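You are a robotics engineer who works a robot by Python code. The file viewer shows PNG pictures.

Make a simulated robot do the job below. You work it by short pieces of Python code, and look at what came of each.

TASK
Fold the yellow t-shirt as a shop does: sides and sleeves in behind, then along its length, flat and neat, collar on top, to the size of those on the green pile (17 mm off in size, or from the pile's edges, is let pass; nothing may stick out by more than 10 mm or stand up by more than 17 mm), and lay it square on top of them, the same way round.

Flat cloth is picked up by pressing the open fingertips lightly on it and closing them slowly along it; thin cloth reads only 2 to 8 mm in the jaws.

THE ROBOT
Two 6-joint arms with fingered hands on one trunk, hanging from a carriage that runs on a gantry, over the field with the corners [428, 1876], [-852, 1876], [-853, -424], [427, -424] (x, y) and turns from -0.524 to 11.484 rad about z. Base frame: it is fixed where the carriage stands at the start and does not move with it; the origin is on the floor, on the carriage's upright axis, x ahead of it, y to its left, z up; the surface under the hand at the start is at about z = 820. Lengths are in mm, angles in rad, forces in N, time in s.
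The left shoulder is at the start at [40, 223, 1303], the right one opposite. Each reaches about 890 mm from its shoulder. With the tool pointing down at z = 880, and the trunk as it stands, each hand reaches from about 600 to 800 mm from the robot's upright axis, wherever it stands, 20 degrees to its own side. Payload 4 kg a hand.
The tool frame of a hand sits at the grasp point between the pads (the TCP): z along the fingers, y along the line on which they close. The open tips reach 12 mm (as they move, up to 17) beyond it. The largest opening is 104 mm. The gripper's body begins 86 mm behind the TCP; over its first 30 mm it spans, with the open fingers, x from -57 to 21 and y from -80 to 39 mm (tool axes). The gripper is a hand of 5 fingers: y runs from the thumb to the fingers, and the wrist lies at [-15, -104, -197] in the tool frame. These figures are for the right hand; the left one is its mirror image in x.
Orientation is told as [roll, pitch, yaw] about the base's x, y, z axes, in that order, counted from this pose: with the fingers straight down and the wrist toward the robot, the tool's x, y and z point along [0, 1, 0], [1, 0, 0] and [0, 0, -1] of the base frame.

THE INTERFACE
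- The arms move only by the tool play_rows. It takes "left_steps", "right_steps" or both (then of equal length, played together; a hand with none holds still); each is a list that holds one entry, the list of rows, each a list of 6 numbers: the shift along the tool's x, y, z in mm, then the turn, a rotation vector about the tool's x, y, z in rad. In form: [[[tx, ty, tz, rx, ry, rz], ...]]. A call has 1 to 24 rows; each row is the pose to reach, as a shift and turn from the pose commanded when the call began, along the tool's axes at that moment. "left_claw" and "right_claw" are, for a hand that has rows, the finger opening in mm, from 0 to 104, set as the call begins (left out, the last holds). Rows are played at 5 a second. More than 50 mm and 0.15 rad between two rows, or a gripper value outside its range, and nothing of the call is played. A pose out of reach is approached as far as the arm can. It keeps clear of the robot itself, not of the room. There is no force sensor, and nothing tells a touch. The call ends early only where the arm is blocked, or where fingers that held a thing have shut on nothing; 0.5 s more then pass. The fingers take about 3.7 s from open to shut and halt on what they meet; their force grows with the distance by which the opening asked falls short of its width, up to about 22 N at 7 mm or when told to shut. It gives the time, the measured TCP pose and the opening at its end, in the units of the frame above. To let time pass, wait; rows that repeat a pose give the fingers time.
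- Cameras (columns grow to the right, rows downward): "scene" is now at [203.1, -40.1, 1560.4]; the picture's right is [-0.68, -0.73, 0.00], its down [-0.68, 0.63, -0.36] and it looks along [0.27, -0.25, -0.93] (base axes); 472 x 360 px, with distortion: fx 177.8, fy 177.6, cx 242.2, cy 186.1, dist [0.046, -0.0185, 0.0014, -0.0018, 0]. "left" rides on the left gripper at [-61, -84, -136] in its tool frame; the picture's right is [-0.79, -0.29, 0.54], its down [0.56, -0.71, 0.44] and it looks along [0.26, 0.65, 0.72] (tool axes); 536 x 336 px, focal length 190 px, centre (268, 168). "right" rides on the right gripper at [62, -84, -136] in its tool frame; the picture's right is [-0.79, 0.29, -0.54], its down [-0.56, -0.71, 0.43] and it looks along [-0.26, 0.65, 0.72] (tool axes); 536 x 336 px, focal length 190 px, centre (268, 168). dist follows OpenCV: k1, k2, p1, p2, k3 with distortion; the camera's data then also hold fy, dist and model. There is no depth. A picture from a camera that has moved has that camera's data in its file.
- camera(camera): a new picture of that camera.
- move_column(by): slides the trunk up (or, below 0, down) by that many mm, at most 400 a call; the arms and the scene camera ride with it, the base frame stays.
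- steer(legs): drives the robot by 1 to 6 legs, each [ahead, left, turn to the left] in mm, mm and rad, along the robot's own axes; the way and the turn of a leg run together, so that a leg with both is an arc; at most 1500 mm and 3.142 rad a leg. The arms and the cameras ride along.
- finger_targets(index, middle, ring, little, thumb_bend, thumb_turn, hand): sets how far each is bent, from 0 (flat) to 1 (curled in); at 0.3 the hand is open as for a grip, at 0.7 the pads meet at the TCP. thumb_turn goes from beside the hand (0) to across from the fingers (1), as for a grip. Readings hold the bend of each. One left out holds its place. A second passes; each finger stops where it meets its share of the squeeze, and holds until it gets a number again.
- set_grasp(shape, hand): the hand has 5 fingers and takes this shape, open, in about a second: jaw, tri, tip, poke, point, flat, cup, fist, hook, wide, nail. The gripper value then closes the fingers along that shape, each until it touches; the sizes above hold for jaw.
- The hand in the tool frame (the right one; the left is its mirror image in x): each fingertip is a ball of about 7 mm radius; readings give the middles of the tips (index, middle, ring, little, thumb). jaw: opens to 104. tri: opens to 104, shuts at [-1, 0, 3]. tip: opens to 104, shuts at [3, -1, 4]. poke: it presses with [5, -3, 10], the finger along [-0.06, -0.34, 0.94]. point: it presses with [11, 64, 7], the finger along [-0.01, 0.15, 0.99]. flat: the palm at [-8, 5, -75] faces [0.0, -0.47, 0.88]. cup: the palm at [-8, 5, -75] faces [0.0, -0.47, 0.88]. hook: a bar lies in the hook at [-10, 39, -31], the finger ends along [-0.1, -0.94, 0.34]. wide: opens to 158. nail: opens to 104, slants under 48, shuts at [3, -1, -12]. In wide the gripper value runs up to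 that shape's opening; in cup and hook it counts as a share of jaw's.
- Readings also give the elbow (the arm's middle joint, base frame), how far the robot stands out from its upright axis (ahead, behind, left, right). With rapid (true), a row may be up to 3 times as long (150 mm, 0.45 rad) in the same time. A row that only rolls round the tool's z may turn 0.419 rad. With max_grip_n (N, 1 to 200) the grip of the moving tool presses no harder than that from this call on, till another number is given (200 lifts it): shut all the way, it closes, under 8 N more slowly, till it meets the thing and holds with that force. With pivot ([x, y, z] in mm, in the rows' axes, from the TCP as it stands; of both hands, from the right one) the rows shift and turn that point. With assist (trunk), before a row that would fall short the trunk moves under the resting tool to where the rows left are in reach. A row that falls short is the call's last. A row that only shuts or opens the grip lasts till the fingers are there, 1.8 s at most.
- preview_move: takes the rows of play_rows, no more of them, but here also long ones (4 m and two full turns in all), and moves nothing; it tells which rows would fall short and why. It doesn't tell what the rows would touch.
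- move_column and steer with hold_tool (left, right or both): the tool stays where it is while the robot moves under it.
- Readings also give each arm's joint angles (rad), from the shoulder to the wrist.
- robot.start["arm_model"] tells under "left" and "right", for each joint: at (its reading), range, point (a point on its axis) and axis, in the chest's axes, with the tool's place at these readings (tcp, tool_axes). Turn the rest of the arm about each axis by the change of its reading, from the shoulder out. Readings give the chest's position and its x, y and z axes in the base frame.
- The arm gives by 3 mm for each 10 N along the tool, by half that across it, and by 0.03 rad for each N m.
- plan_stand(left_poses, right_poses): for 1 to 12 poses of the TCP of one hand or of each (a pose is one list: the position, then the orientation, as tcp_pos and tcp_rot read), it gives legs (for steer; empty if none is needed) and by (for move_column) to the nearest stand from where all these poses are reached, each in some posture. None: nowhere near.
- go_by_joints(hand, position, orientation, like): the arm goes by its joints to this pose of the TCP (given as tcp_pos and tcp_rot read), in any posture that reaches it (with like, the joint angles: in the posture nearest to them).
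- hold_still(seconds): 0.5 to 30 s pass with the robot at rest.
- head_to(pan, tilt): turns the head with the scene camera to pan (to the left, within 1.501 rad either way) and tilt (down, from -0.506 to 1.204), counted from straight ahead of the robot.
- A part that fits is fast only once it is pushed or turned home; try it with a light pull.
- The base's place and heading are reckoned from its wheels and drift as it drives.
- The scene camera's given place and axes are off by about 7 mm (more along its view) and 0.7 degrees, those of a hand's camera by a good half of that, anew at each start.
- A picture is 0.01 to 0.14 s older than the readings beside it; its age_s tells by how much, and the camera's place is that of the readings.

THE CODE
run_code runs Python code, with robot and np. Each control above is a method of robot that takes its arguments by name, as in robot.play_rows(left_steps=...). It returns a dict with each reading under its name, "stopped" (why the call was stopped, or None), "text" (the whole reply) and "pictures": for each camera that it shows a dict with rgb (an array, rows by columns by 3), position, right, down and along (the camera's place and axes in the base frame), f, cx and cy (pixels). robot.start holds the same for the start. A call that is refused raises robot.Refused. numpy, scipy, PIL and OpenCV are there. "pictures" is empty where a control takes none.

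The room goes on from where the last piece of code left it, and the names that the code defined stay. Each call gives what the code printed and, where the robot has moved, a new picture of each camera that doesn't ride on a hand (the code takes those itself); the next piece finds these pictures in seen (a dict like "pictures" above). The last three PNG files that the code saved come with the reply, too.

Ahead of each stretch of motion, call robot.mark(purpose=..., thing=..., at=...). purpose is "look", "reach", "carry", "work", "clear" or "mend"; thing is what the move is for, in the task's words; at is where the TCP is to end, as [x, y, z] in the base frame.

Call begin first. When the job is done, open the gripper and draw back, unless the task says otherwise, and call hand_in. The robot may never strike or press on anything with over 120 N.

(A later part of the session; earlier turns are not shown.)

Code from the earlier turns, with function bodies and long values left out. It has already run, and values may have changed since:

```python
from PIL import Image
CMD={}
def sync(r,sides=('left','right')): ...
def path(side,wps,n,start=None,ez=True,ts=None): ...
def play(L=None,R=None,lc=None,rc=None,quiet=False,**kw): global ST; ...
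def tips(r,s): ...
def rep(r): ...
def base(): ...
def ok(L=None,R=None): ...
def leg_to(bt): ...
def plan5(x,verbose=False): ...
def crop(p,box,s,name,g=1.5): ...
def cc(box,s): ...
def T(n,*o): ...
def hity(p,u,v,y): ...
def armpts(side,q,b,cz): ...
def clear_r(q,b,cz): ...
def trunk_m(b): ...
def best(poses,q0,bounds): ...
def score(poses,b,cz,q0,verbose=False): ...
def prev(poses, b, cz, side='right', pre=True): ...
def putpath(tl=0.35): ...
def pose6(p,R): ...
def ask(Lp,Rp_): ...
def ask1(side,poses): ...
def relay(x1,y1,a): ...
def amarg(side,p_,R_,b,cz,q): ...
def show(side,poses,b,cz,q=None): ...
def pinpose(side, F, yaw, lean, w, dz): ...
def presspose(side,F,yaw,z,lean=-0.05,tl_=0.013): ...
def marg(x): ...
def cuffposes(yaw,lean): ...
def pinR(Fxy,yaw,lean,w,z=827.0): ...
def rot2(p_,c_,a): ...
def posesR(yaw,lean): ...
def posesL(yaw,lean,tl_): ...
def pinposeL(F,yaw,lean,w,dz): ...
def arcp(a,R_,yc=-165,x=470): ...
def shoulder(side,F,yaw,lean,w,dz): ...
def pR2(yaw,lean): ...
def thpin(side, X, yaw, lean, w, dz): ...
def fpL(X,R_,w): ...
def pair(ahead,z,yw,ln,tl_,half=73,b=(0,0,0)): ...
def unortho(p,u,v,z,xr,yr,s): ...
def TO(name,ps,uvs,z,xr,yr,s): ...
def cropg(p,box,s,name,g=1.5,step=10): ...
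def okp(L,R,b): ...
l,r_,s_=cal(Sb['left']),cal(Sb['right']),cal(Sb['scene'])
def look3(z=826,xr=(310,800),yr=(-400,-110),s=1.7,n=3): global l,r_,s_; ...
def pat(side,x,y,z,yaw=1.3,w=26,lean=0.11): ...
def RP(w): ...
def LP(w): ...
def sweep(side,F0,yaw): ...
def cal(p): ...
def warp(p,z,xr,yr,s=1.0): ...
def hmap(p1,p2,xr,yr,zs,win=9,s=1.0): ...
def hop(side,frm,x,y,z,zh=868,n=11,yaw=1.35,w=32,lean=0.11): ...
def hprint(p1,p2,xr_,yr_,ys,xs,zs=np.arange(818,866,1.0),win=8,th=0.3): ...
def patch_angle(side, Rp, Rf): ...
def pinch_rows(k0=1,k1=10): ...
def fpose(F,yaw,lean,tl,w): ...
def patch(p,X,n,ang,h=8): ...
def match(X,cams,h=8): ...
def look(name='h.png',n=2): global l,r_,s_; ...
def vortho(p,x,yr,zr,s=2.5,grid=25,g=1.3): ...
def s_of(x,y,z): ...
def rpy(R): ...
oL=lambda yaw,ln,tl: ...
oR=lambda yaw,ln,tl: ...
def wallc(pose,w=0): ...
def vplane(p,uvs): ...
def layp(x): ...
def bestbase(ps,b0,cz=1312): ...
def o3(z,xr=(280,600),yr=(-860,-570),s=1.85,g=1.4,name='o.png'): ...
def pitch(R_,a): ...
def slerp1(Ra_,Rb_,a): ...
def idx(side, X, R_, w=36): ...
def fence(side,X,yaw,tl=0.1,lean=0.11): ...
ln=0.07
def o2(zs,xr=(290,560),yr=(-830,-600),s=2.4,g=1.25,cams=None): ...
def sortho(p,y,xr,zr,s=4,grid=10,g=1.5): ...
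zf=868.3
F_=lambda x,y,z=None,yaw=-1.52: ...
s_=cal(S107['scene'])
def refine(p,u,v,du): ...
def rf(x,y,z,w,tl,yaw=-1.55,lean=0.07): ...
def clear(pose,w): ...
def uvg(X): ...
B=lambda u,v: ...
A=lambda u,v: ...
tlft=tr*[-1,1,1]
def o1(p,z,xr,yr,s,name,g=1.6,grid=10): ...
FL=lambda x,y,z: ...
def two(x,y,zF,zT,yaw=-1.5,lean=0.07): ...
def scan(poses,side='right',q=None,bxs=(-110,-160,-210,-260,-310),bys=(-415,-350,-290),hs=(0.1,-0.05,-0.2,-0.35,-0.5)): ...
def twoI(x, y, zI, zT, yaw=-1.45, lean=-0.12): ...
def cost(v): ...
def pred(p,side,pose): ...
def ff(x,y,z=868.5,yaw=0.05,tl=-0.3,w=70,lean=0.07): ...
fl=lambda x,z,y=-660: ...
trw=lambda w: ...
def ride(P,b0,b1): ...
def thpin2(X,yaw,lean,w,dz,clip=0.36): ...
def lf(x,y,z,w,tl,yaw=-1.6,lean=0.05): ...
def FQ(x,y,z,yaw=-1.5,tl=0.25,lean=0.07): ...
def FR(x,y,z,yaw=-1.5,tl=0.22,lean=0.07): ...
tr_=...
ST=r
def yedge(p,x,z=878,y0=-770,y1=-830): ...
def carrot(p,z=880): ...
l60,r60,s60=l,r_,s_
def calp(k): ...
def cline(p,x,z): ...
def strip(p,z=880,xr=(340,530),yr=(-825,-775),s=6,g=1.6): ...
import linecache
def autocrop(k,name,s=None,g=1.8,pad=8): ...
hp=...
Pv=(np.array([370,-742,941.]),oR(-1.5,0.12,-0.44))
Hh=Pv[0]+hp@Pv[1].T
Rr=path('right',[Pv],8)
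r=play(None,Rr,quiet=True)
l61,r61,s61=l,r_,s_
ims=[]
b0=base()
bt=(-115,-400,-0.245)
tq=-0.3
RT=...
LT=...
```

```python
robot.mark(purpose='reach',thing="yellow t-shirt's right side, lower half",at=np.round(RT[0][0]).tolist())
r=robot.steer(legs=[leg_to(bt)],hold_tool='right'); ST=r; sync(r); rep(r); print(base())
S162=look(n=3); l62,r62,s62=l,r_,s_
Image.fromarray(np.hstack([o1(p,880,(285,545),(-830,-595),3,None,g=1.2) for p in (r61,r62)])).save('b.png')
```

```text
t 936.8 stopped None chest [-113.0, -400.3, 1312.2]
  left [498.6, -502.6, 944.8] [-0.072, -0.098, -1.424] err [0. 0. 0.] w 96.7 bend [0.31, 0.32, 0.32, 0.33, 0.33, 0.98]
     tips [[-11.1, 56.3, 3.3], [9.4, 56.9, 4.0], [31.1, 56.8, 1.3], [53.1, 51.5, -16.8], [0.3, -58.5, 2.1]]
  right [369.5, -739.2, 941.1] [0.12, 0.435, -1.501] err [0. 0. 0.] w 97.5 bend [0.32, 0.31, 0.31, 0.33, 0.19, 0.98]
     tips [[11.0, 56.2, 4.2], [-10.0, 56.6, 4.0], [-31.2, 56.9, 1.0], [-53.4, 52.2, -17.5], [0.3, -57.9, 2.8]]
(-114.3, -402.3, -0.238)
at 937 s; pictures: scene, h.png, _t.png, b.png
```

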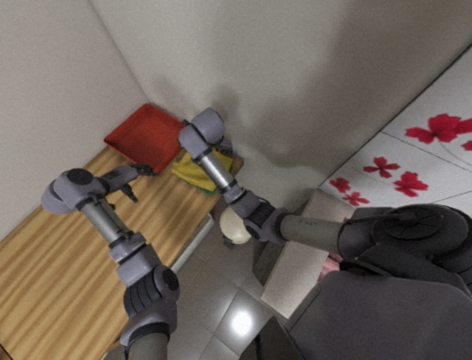

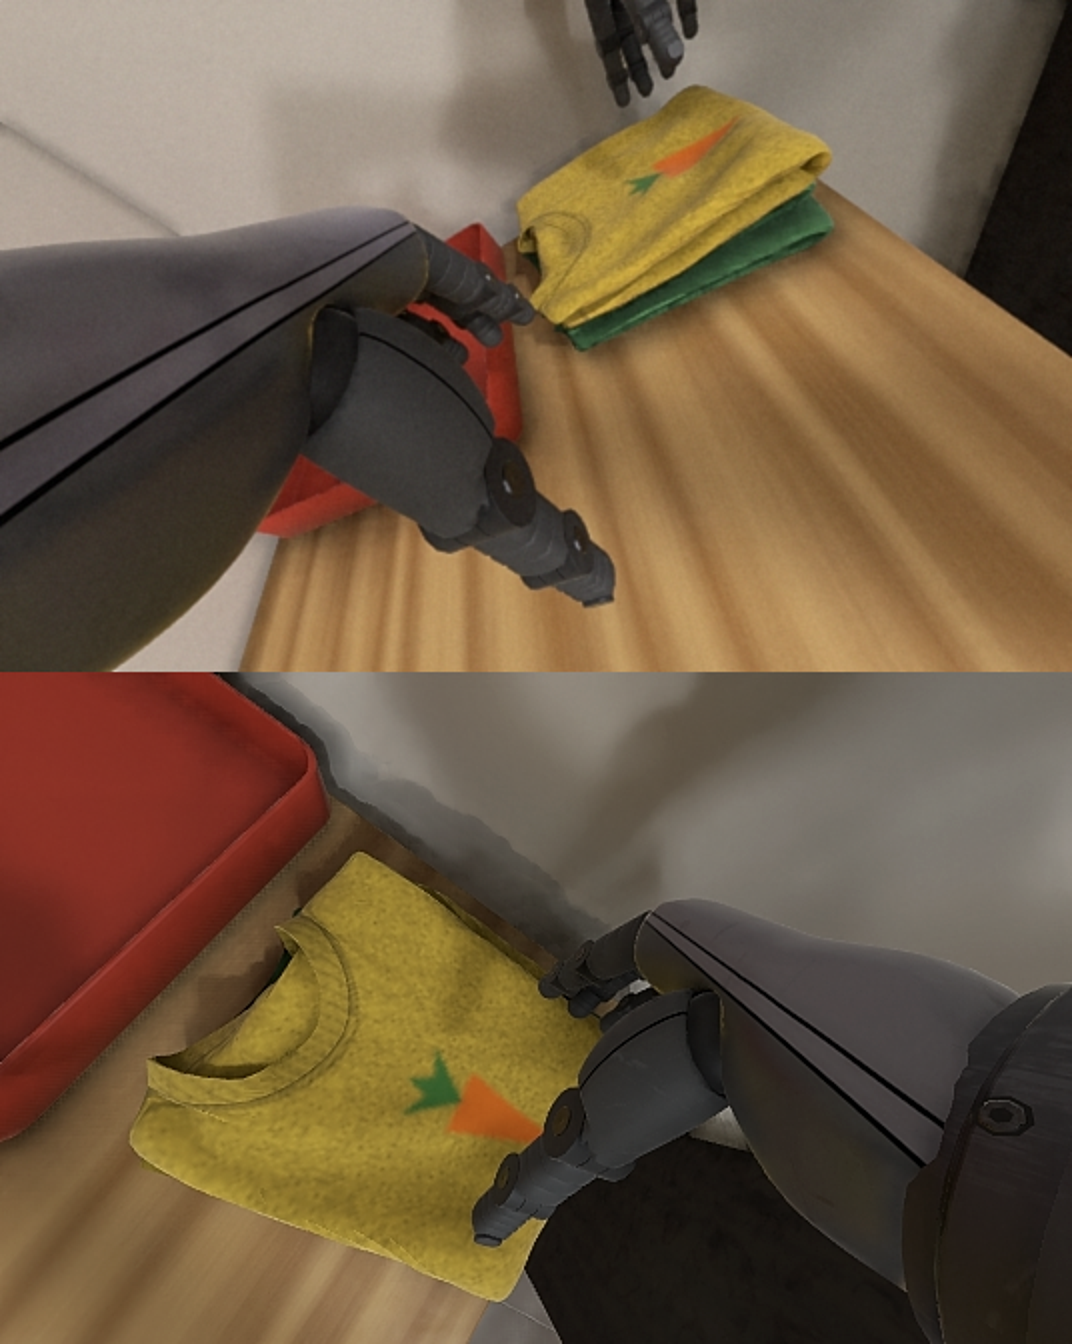

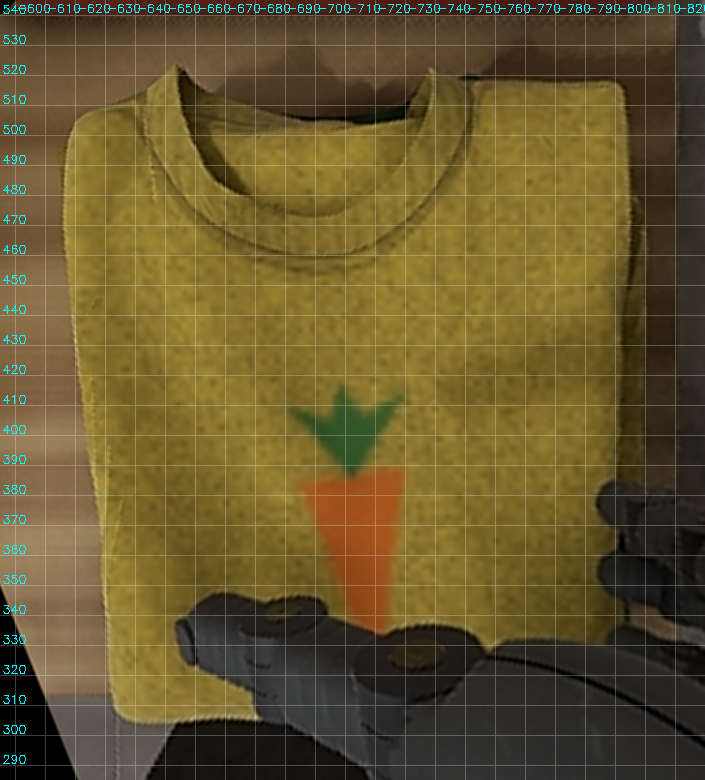

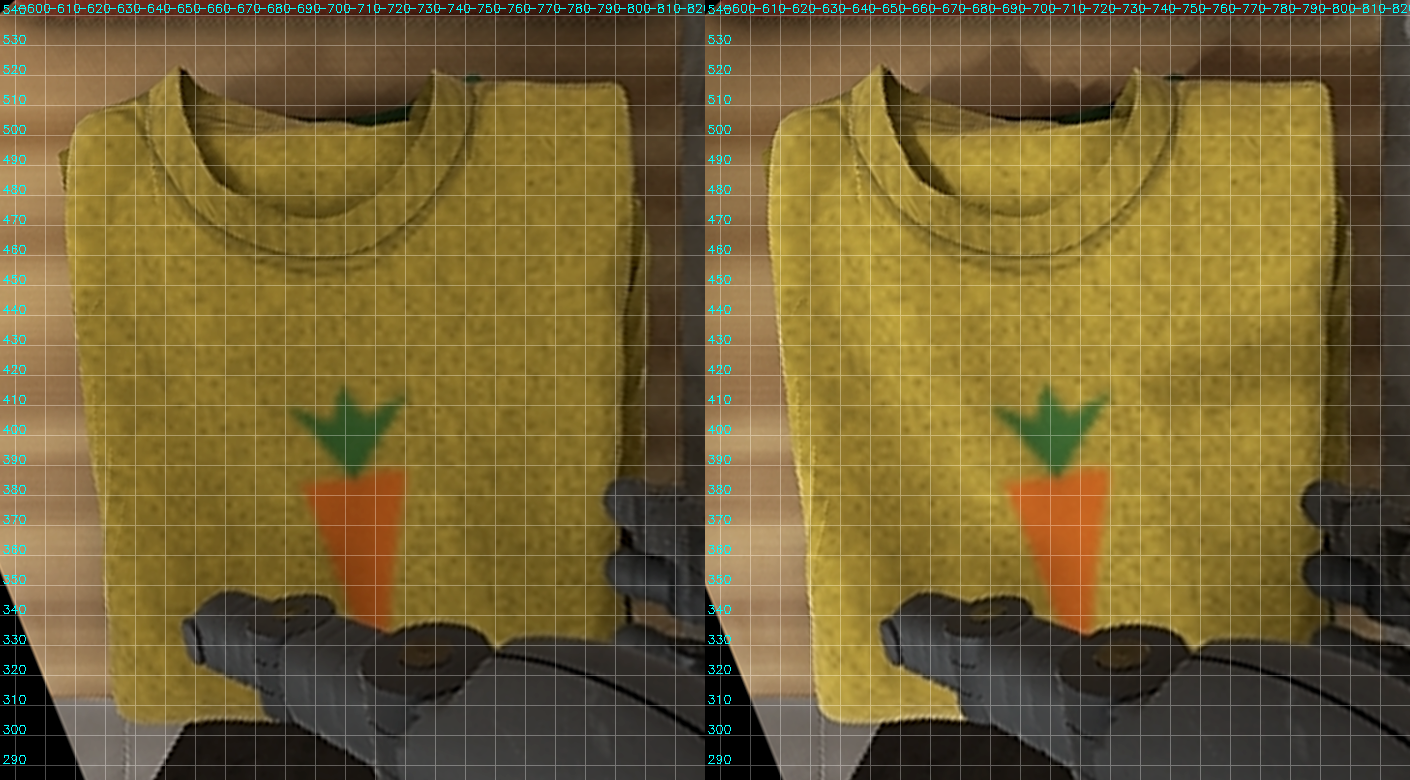

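```python
robot.mark(purpose='reach',thing="yellow t-shirt's right side, lower half",at=np.round(RT[2][0]).tolist())
r=robot.finger_targets(little=1.0,hand='right'); ST=r; print(r['right_fingertips'],r['right_bend'])
LF=lambda y,z,x=472: fence('left',[x,y,z],-1.49,0.15,0.07)
RFq=lambda y,z,x=438: rf(x,y,z,100,tq,yaw=-1.53)
L1=path('left',[LF(-590,900),LF(-599,868),LF(-606,866)],14,ts=[0,0.5,0.8,1])
R1=path('right',[RFq(-818,906),RFq(-815,884),RFq(-809,875)],14,ts=[0,0.55,0.8,1])
print(np.round([(p+R_@np.array([-10,57,4.])).tolist() for p,R_ in R1]).tolist())
ok(L1,R1); r=play(L1,R1,quiet=True); print(r['stopped']); print(np.round(tips(ST,'right'),1)); print(np.round(tips(ST,'left'),1))
S163=look(n=3); l63,r63,s63=l,r_,s_
cropg(r63,(190,90,350,230),7,'a.png',g=1.6)
```

```text
[[11.0, 56.2, 4.2], [-10.0, 56.6, 4.0], [-31.2, 56.9, 1.0], [-45.8, 13.6, -10.1], [-0.3, -57.6, 1.7]] [0.32, 0.31, 0.31, 0.64, 0.34, 0.98]
[[372.0, -793.0, 913.0], [383.0, -797.0, 913.0], [397.0, -802.0, 913.0], [410.0, -807.0, 913.0], [423.0, -812.0, 911.0], [432.0, -815.0, 910.0], [437.0, -818.0, 907.0], [438.0, -818.0, 903.0], [438.0, -817.0, 895.0], [438.0, -816.0, 886.0], [438.0, -814.0, 882.0], [438.0, -812.0, 878.0], [438.0, -810.0, 876.0], [438.0, -809.0, 875.0]]
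None
[[ 459.3 -808.1  876.6]
 [ 438.9 -809.8  874.1]
 [ 417.  -810.6  876.5]
 [ 403.3 -752.   947.2]
 [ 443.3 -700.4  911.5]]
[[ 451.1 -606.6  867.6]
 [ 471.5 -605.9  865.7]
 [ 493.3 -603.8  866.9]
 [ 515.7 -594.3  882.6]
 [ 453.5 -492.4  851.2]]
at 942 s; pictures: scene, h.png, a.png
```

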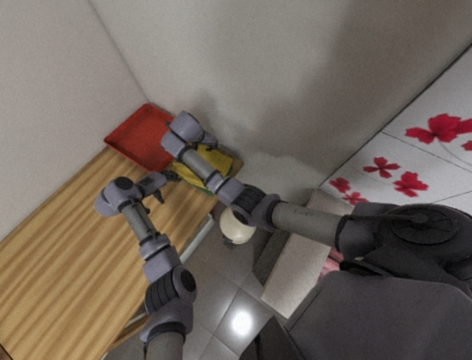

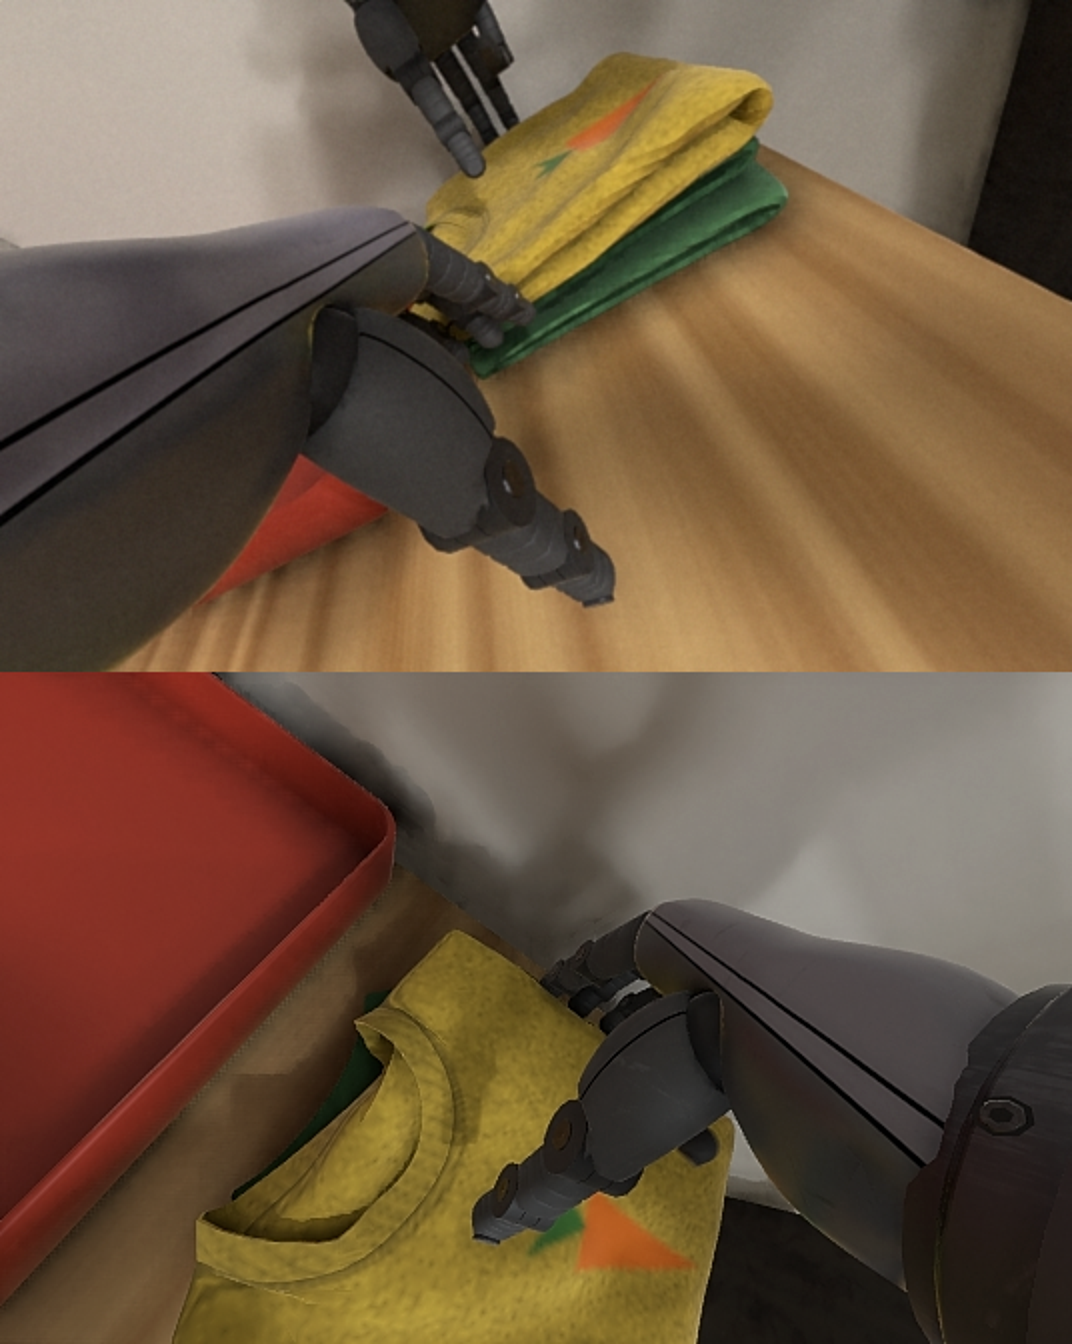

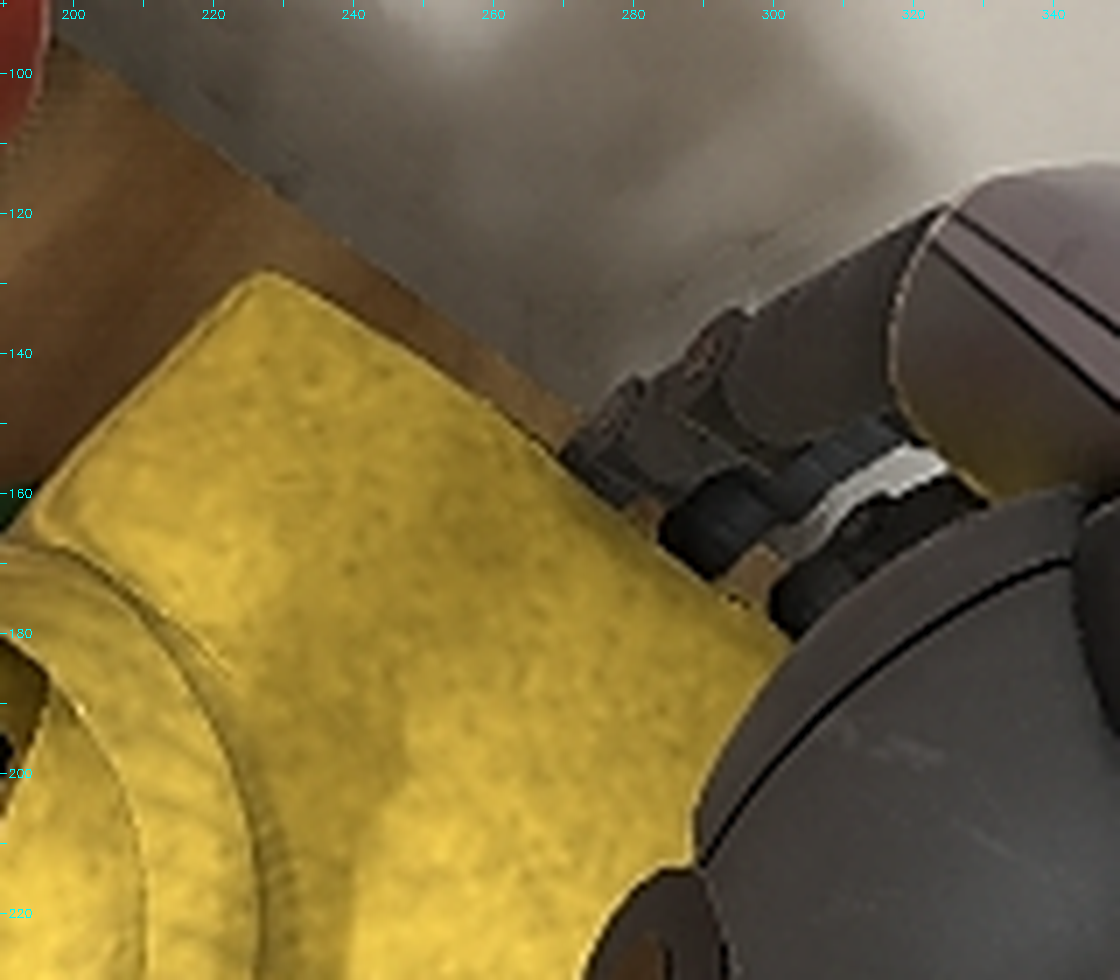

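```python
robot.mark(purpose='work',thing="yellow t-shirt's right side, lower half: tuck it in",at=np.round(RFq(-788,869.3)[0]).tolist())
R1=path('right',[RFq(-805,869.3),RFq(-788,869.3)],11,ts=[0,0.28,1]); L1=path('left',[LF(-610,866)],11)
ok(L1,R1); r=play(L1,R1,quiet=True); print(r['stopped']); print(np.round(tips(ST,'right'),1)); print(np.round(tips(ST,'left'),1))
S164=look(n=3); l64,r64,s64=l,r_,s_
Image.fromarray(np.hstack([o1(p,882,(285,545),(-830,-595),3,None,g=1.2) for p in (r63,r64)])).save('b.png')
```

```text
None
[[ 458.9 -787.4  871.8]
 [ 438.3 -790.2  870.7]
 [ 416.6 -789.9  871.8]
 [ 399.  -745.2  956.3]
 [ 442.9 -679.5  906.5]]
[[ 451.  -610.6  868.1]
 [ 471.4 -609.9  866.1]
 [ 493.2 -607.8  867.4]
 [ 515.6 -598.3  883. ]
 [ 453.4 -496.4  851.6]]
at 944 s; pictures: scene, h.png, _t.png, b.png
```

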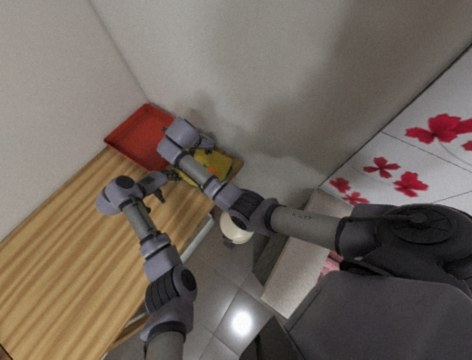

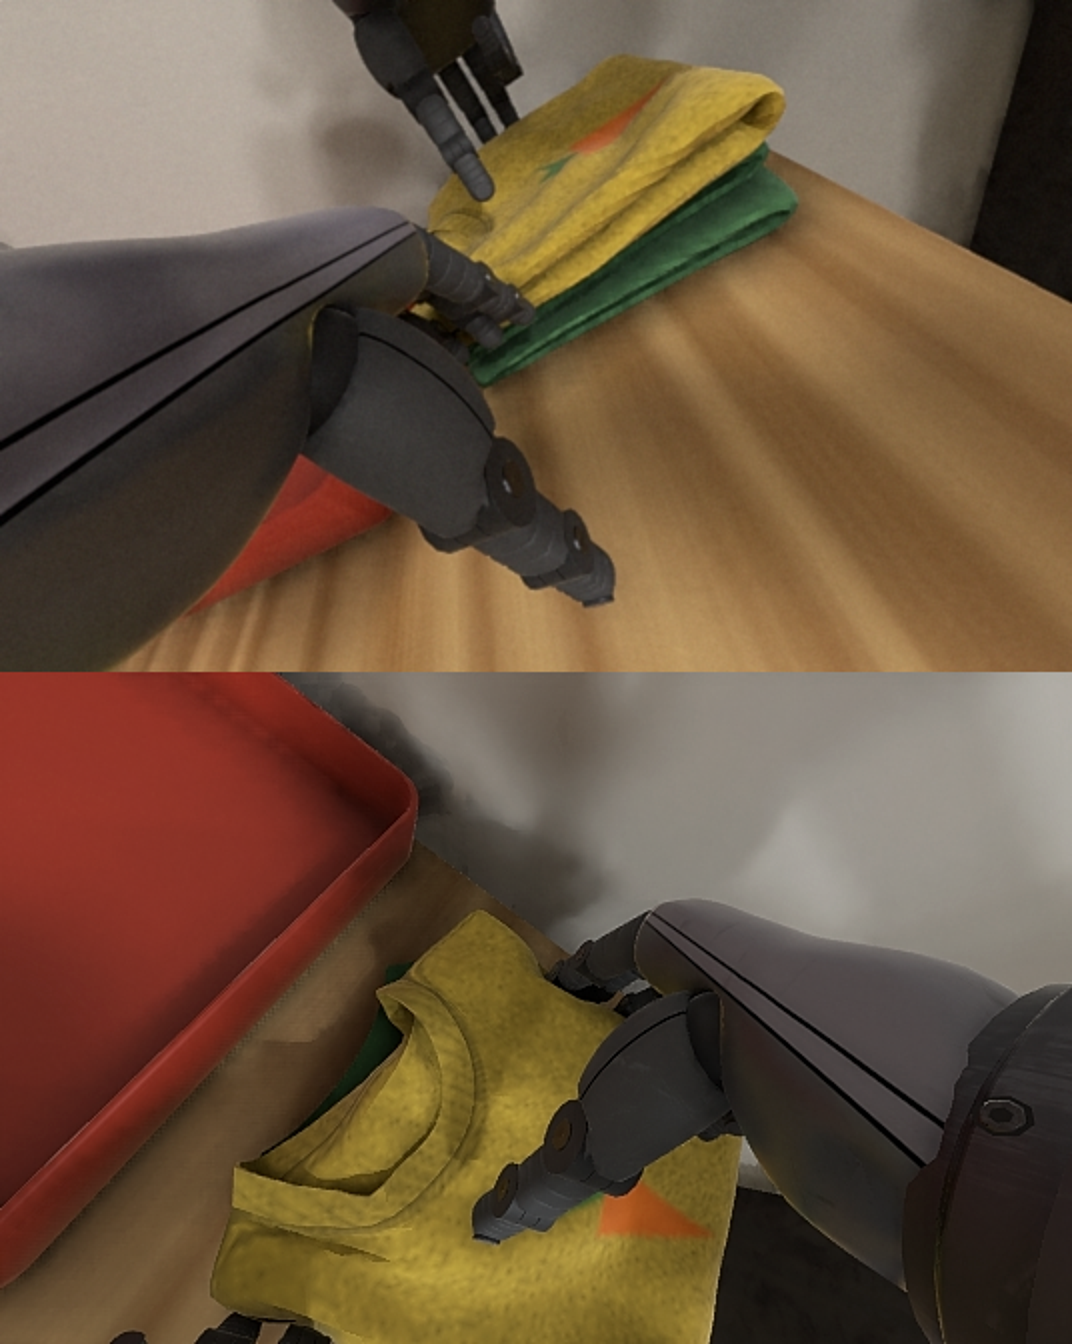

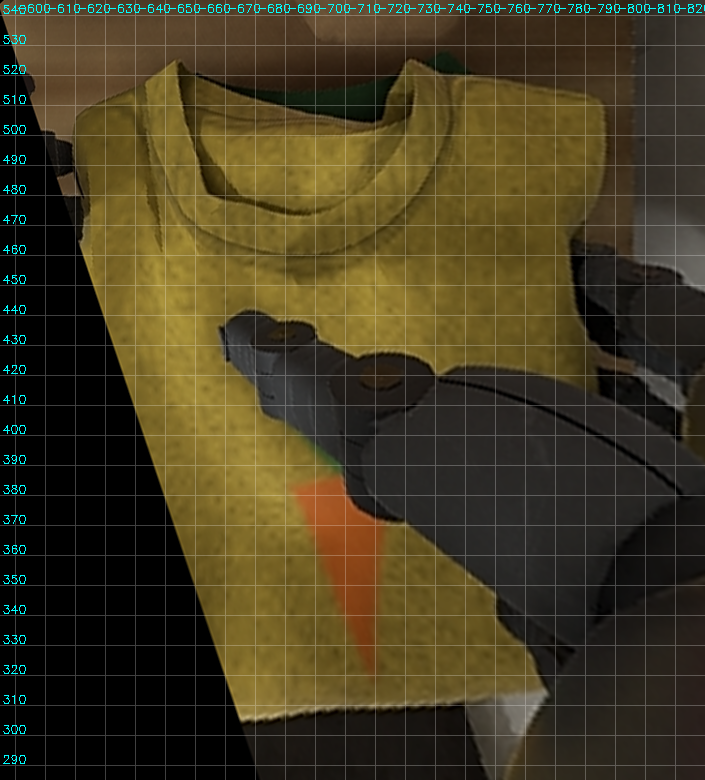

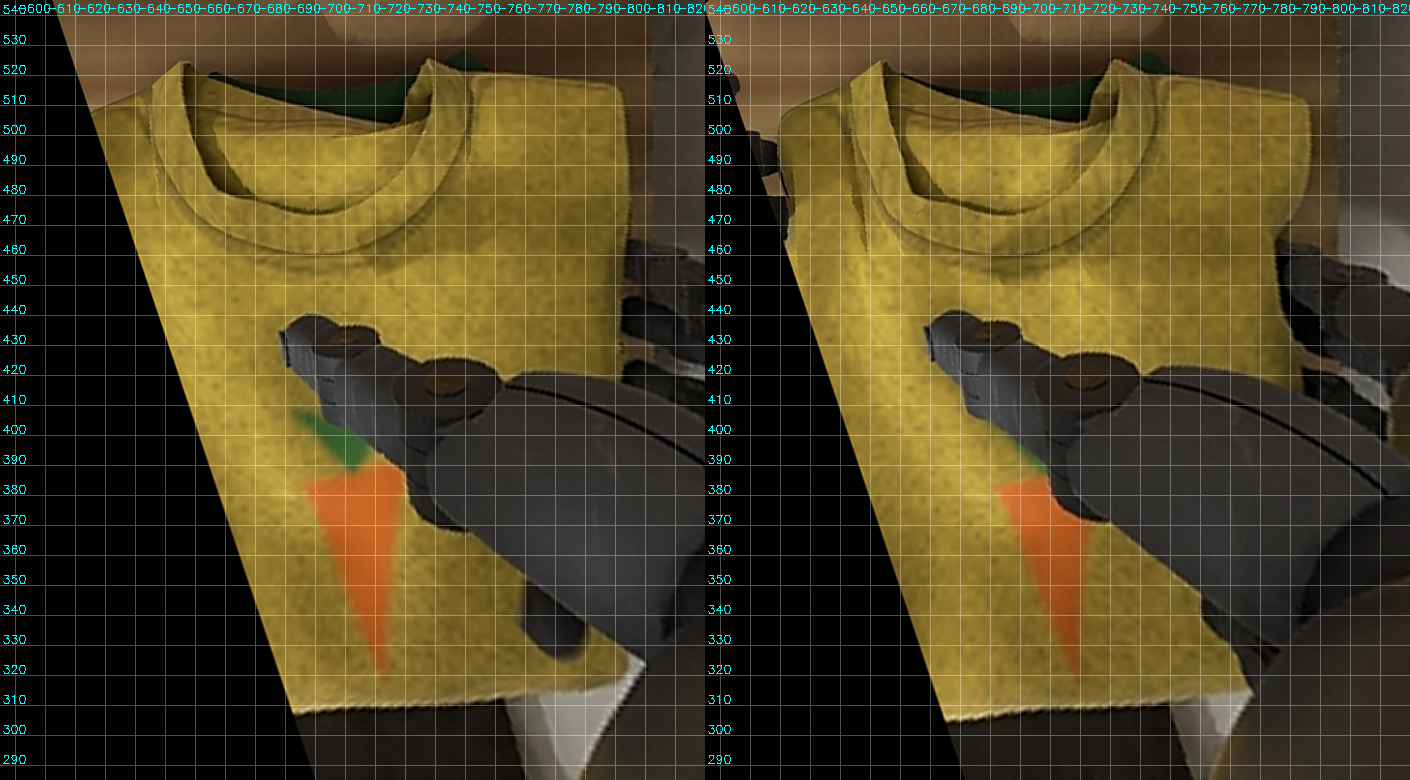

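```python
Pv2=(np.array([385,-745,945.]),oR(-1.5,0.10,-0.44)); show('right',[Pv2],base(),1312)
R1=path('right',[RFq(-794,876),RFq(-812,889),RFq(-814,915,430),Pv2],18,ts=[0,0.28,0.52,0.7,1])
Lv6=(np.array([490,-500,940.]),oL(-1.42,0.07,0.1))
L1=[CMD['left']]*6+path('left',[LF(-596,868),LF(-586,900),Lv6],12,ts=[0,0.35,0.6,1])
ok(L1,R1)
robot.mark(purpose='clear',thing="yellow t-shirt",at=Pv2[0].tolist())
r=play(L1,R1,quiet=True); print(r['stopped'])
S165=look(n=4); l65,r65,s65=l,r_,s_; print(np.round(r65['position']))
Image.fromarray(np.hstack([o1(p,880,(285,545),(-830,-595),3.5,None,g=1.2) for p in (r62,r65)])).save('b.png')
```

```text
r [ 385. -745.  945.] [ 0.56 -0.17  0.    1.48 -0.35 -1.9   1.26] m 27 lim 6 elb [  86. -619. 1041.] wr [ 350. -736. 1166.]
None
[ 433. -723. 1111.]
at 949 s; pictures: scene, h.png, _t.png, b.png
```

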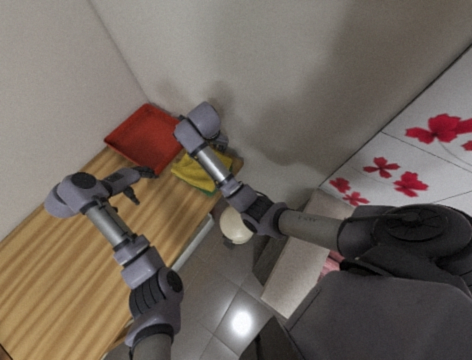

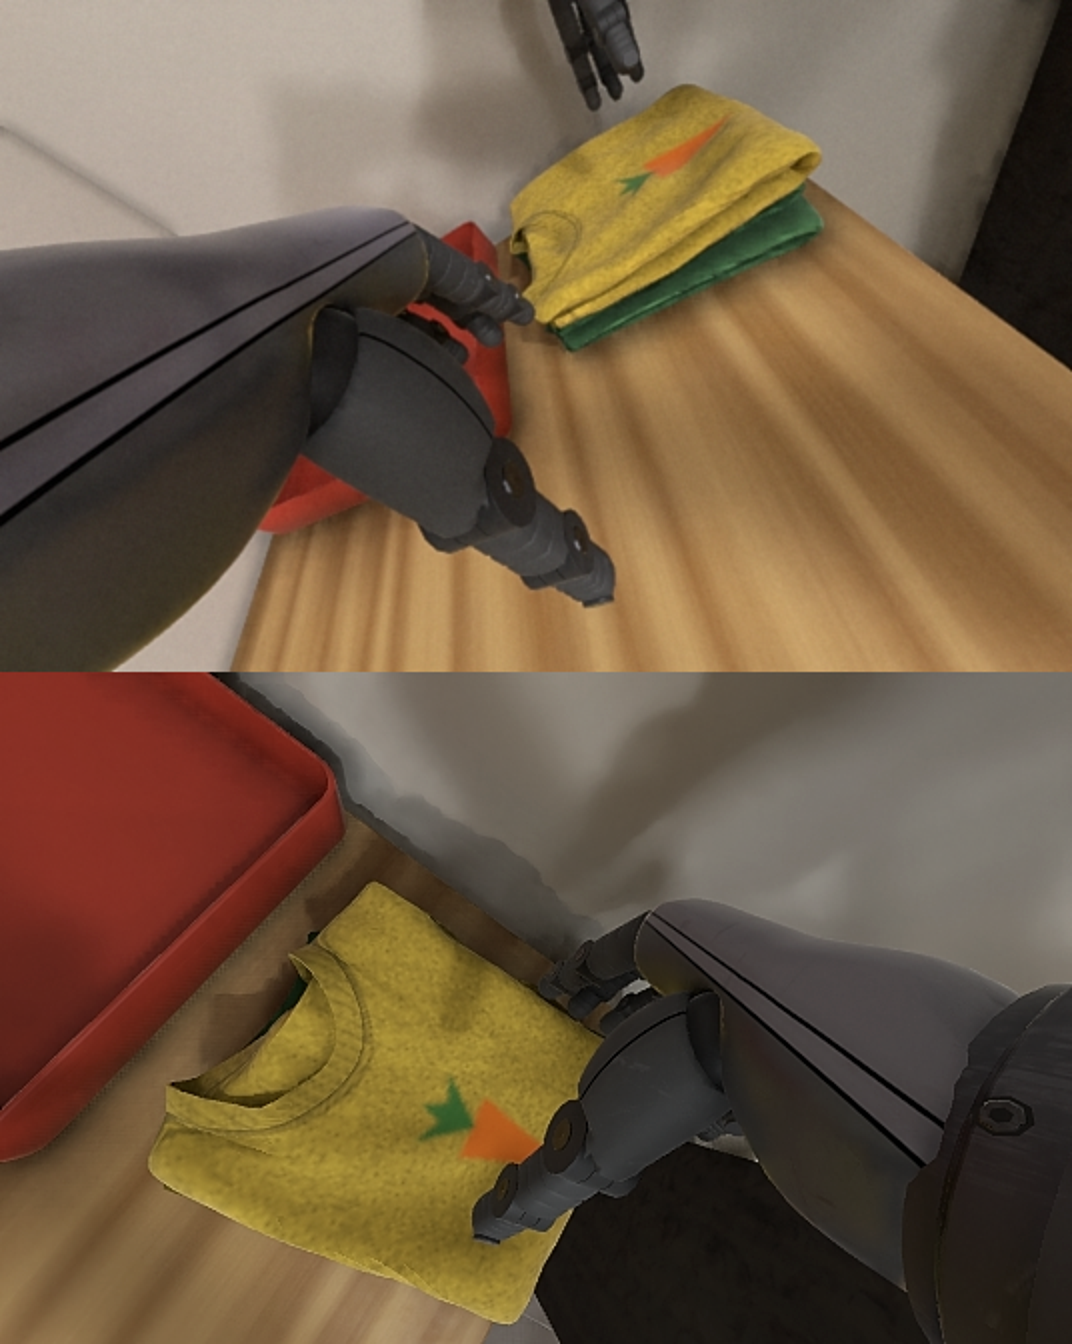

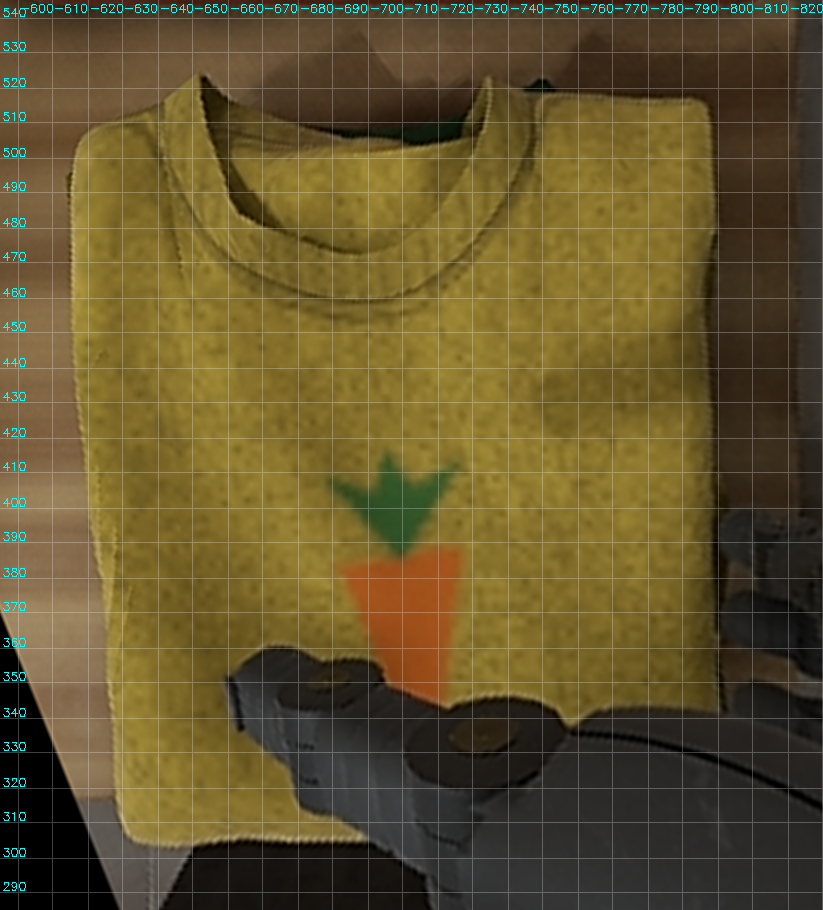

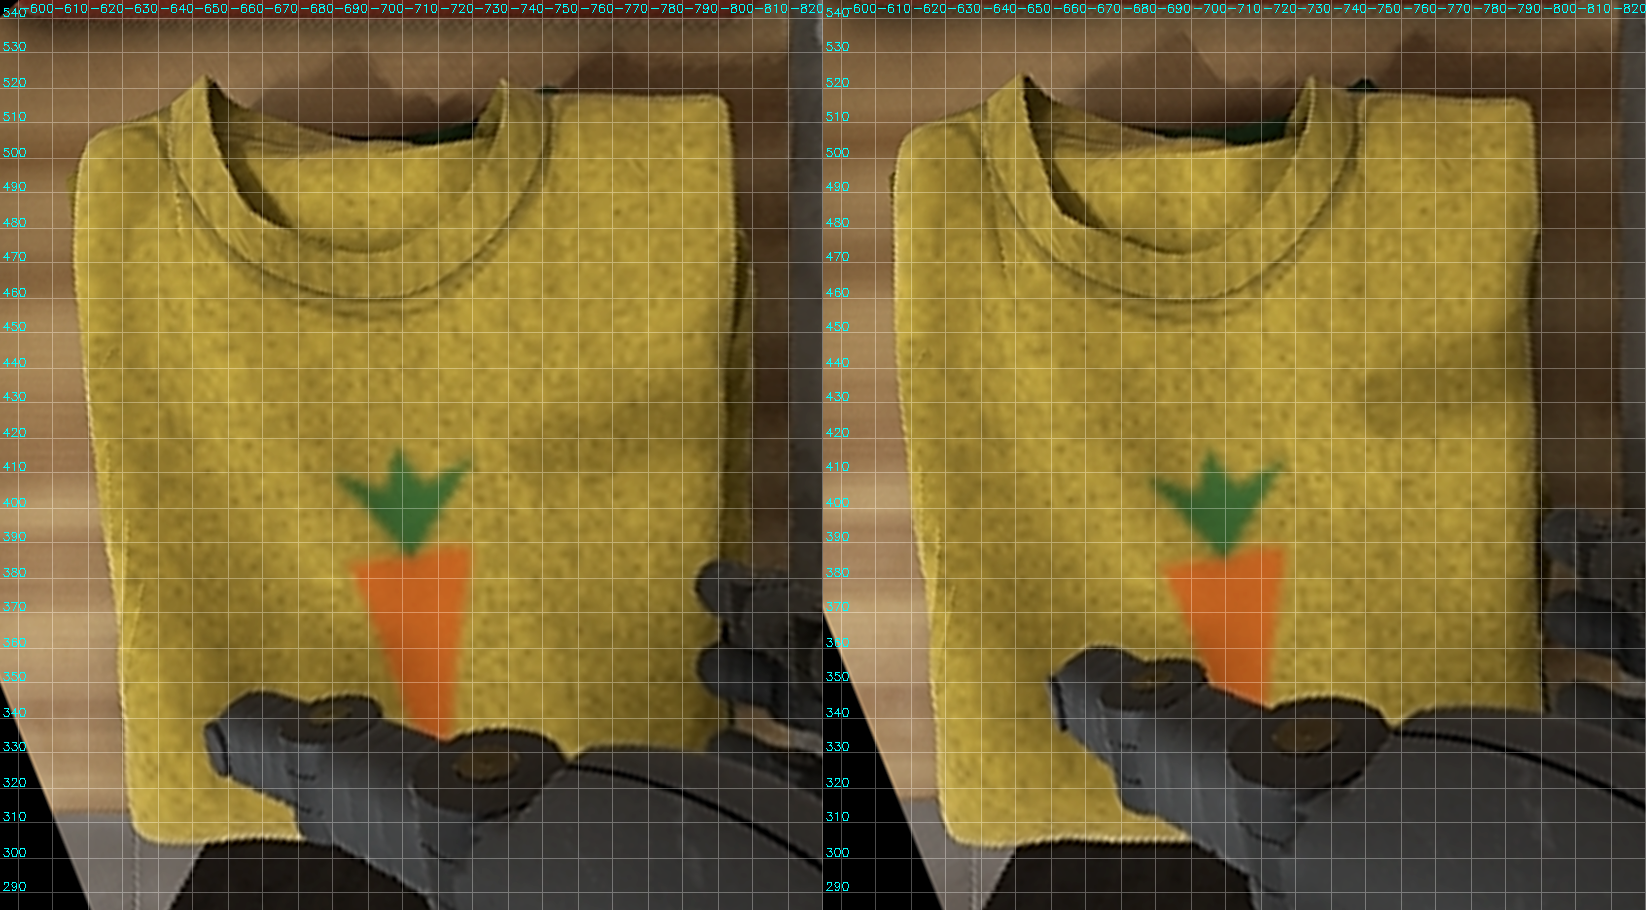

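```python
b0=base(); b1=(-150,-330,-0.18)
print(np.round(ride(CMD['right'],b0,b1)[0]),np.round(ride(CMD['left'],b0,b1)[0]),np.round(ride((np.array(r65['position']),np.eye(3)),b0,b1)[0]))
robot.mark(purpose='clear',thing='yellow t-shirt',at=np.round(ride(CMD['right'],b0,b1)[0]).tolist())
r=robot.steer(legs=[leg_to(b1)]); ST=r; sync(r); print(r['stopped'],base())
S166=look(n=5); l66,r66,s66=l,r_,s_; print(np.round(r66['position']))
Image.fromarray(o1(r66,874,(285,545),(-830,-595),4,None,g=1.2)).save('b.png')
```

```text
[ 368. -643.  945.] [ 459. -393.  940.] [ 415. -618. 1111.]
None (-150.1, -324.7, -0.18)
[ 415. -617. 1111.]
at 950 s; pictures: scene, h.png, _t.png, b.png
```

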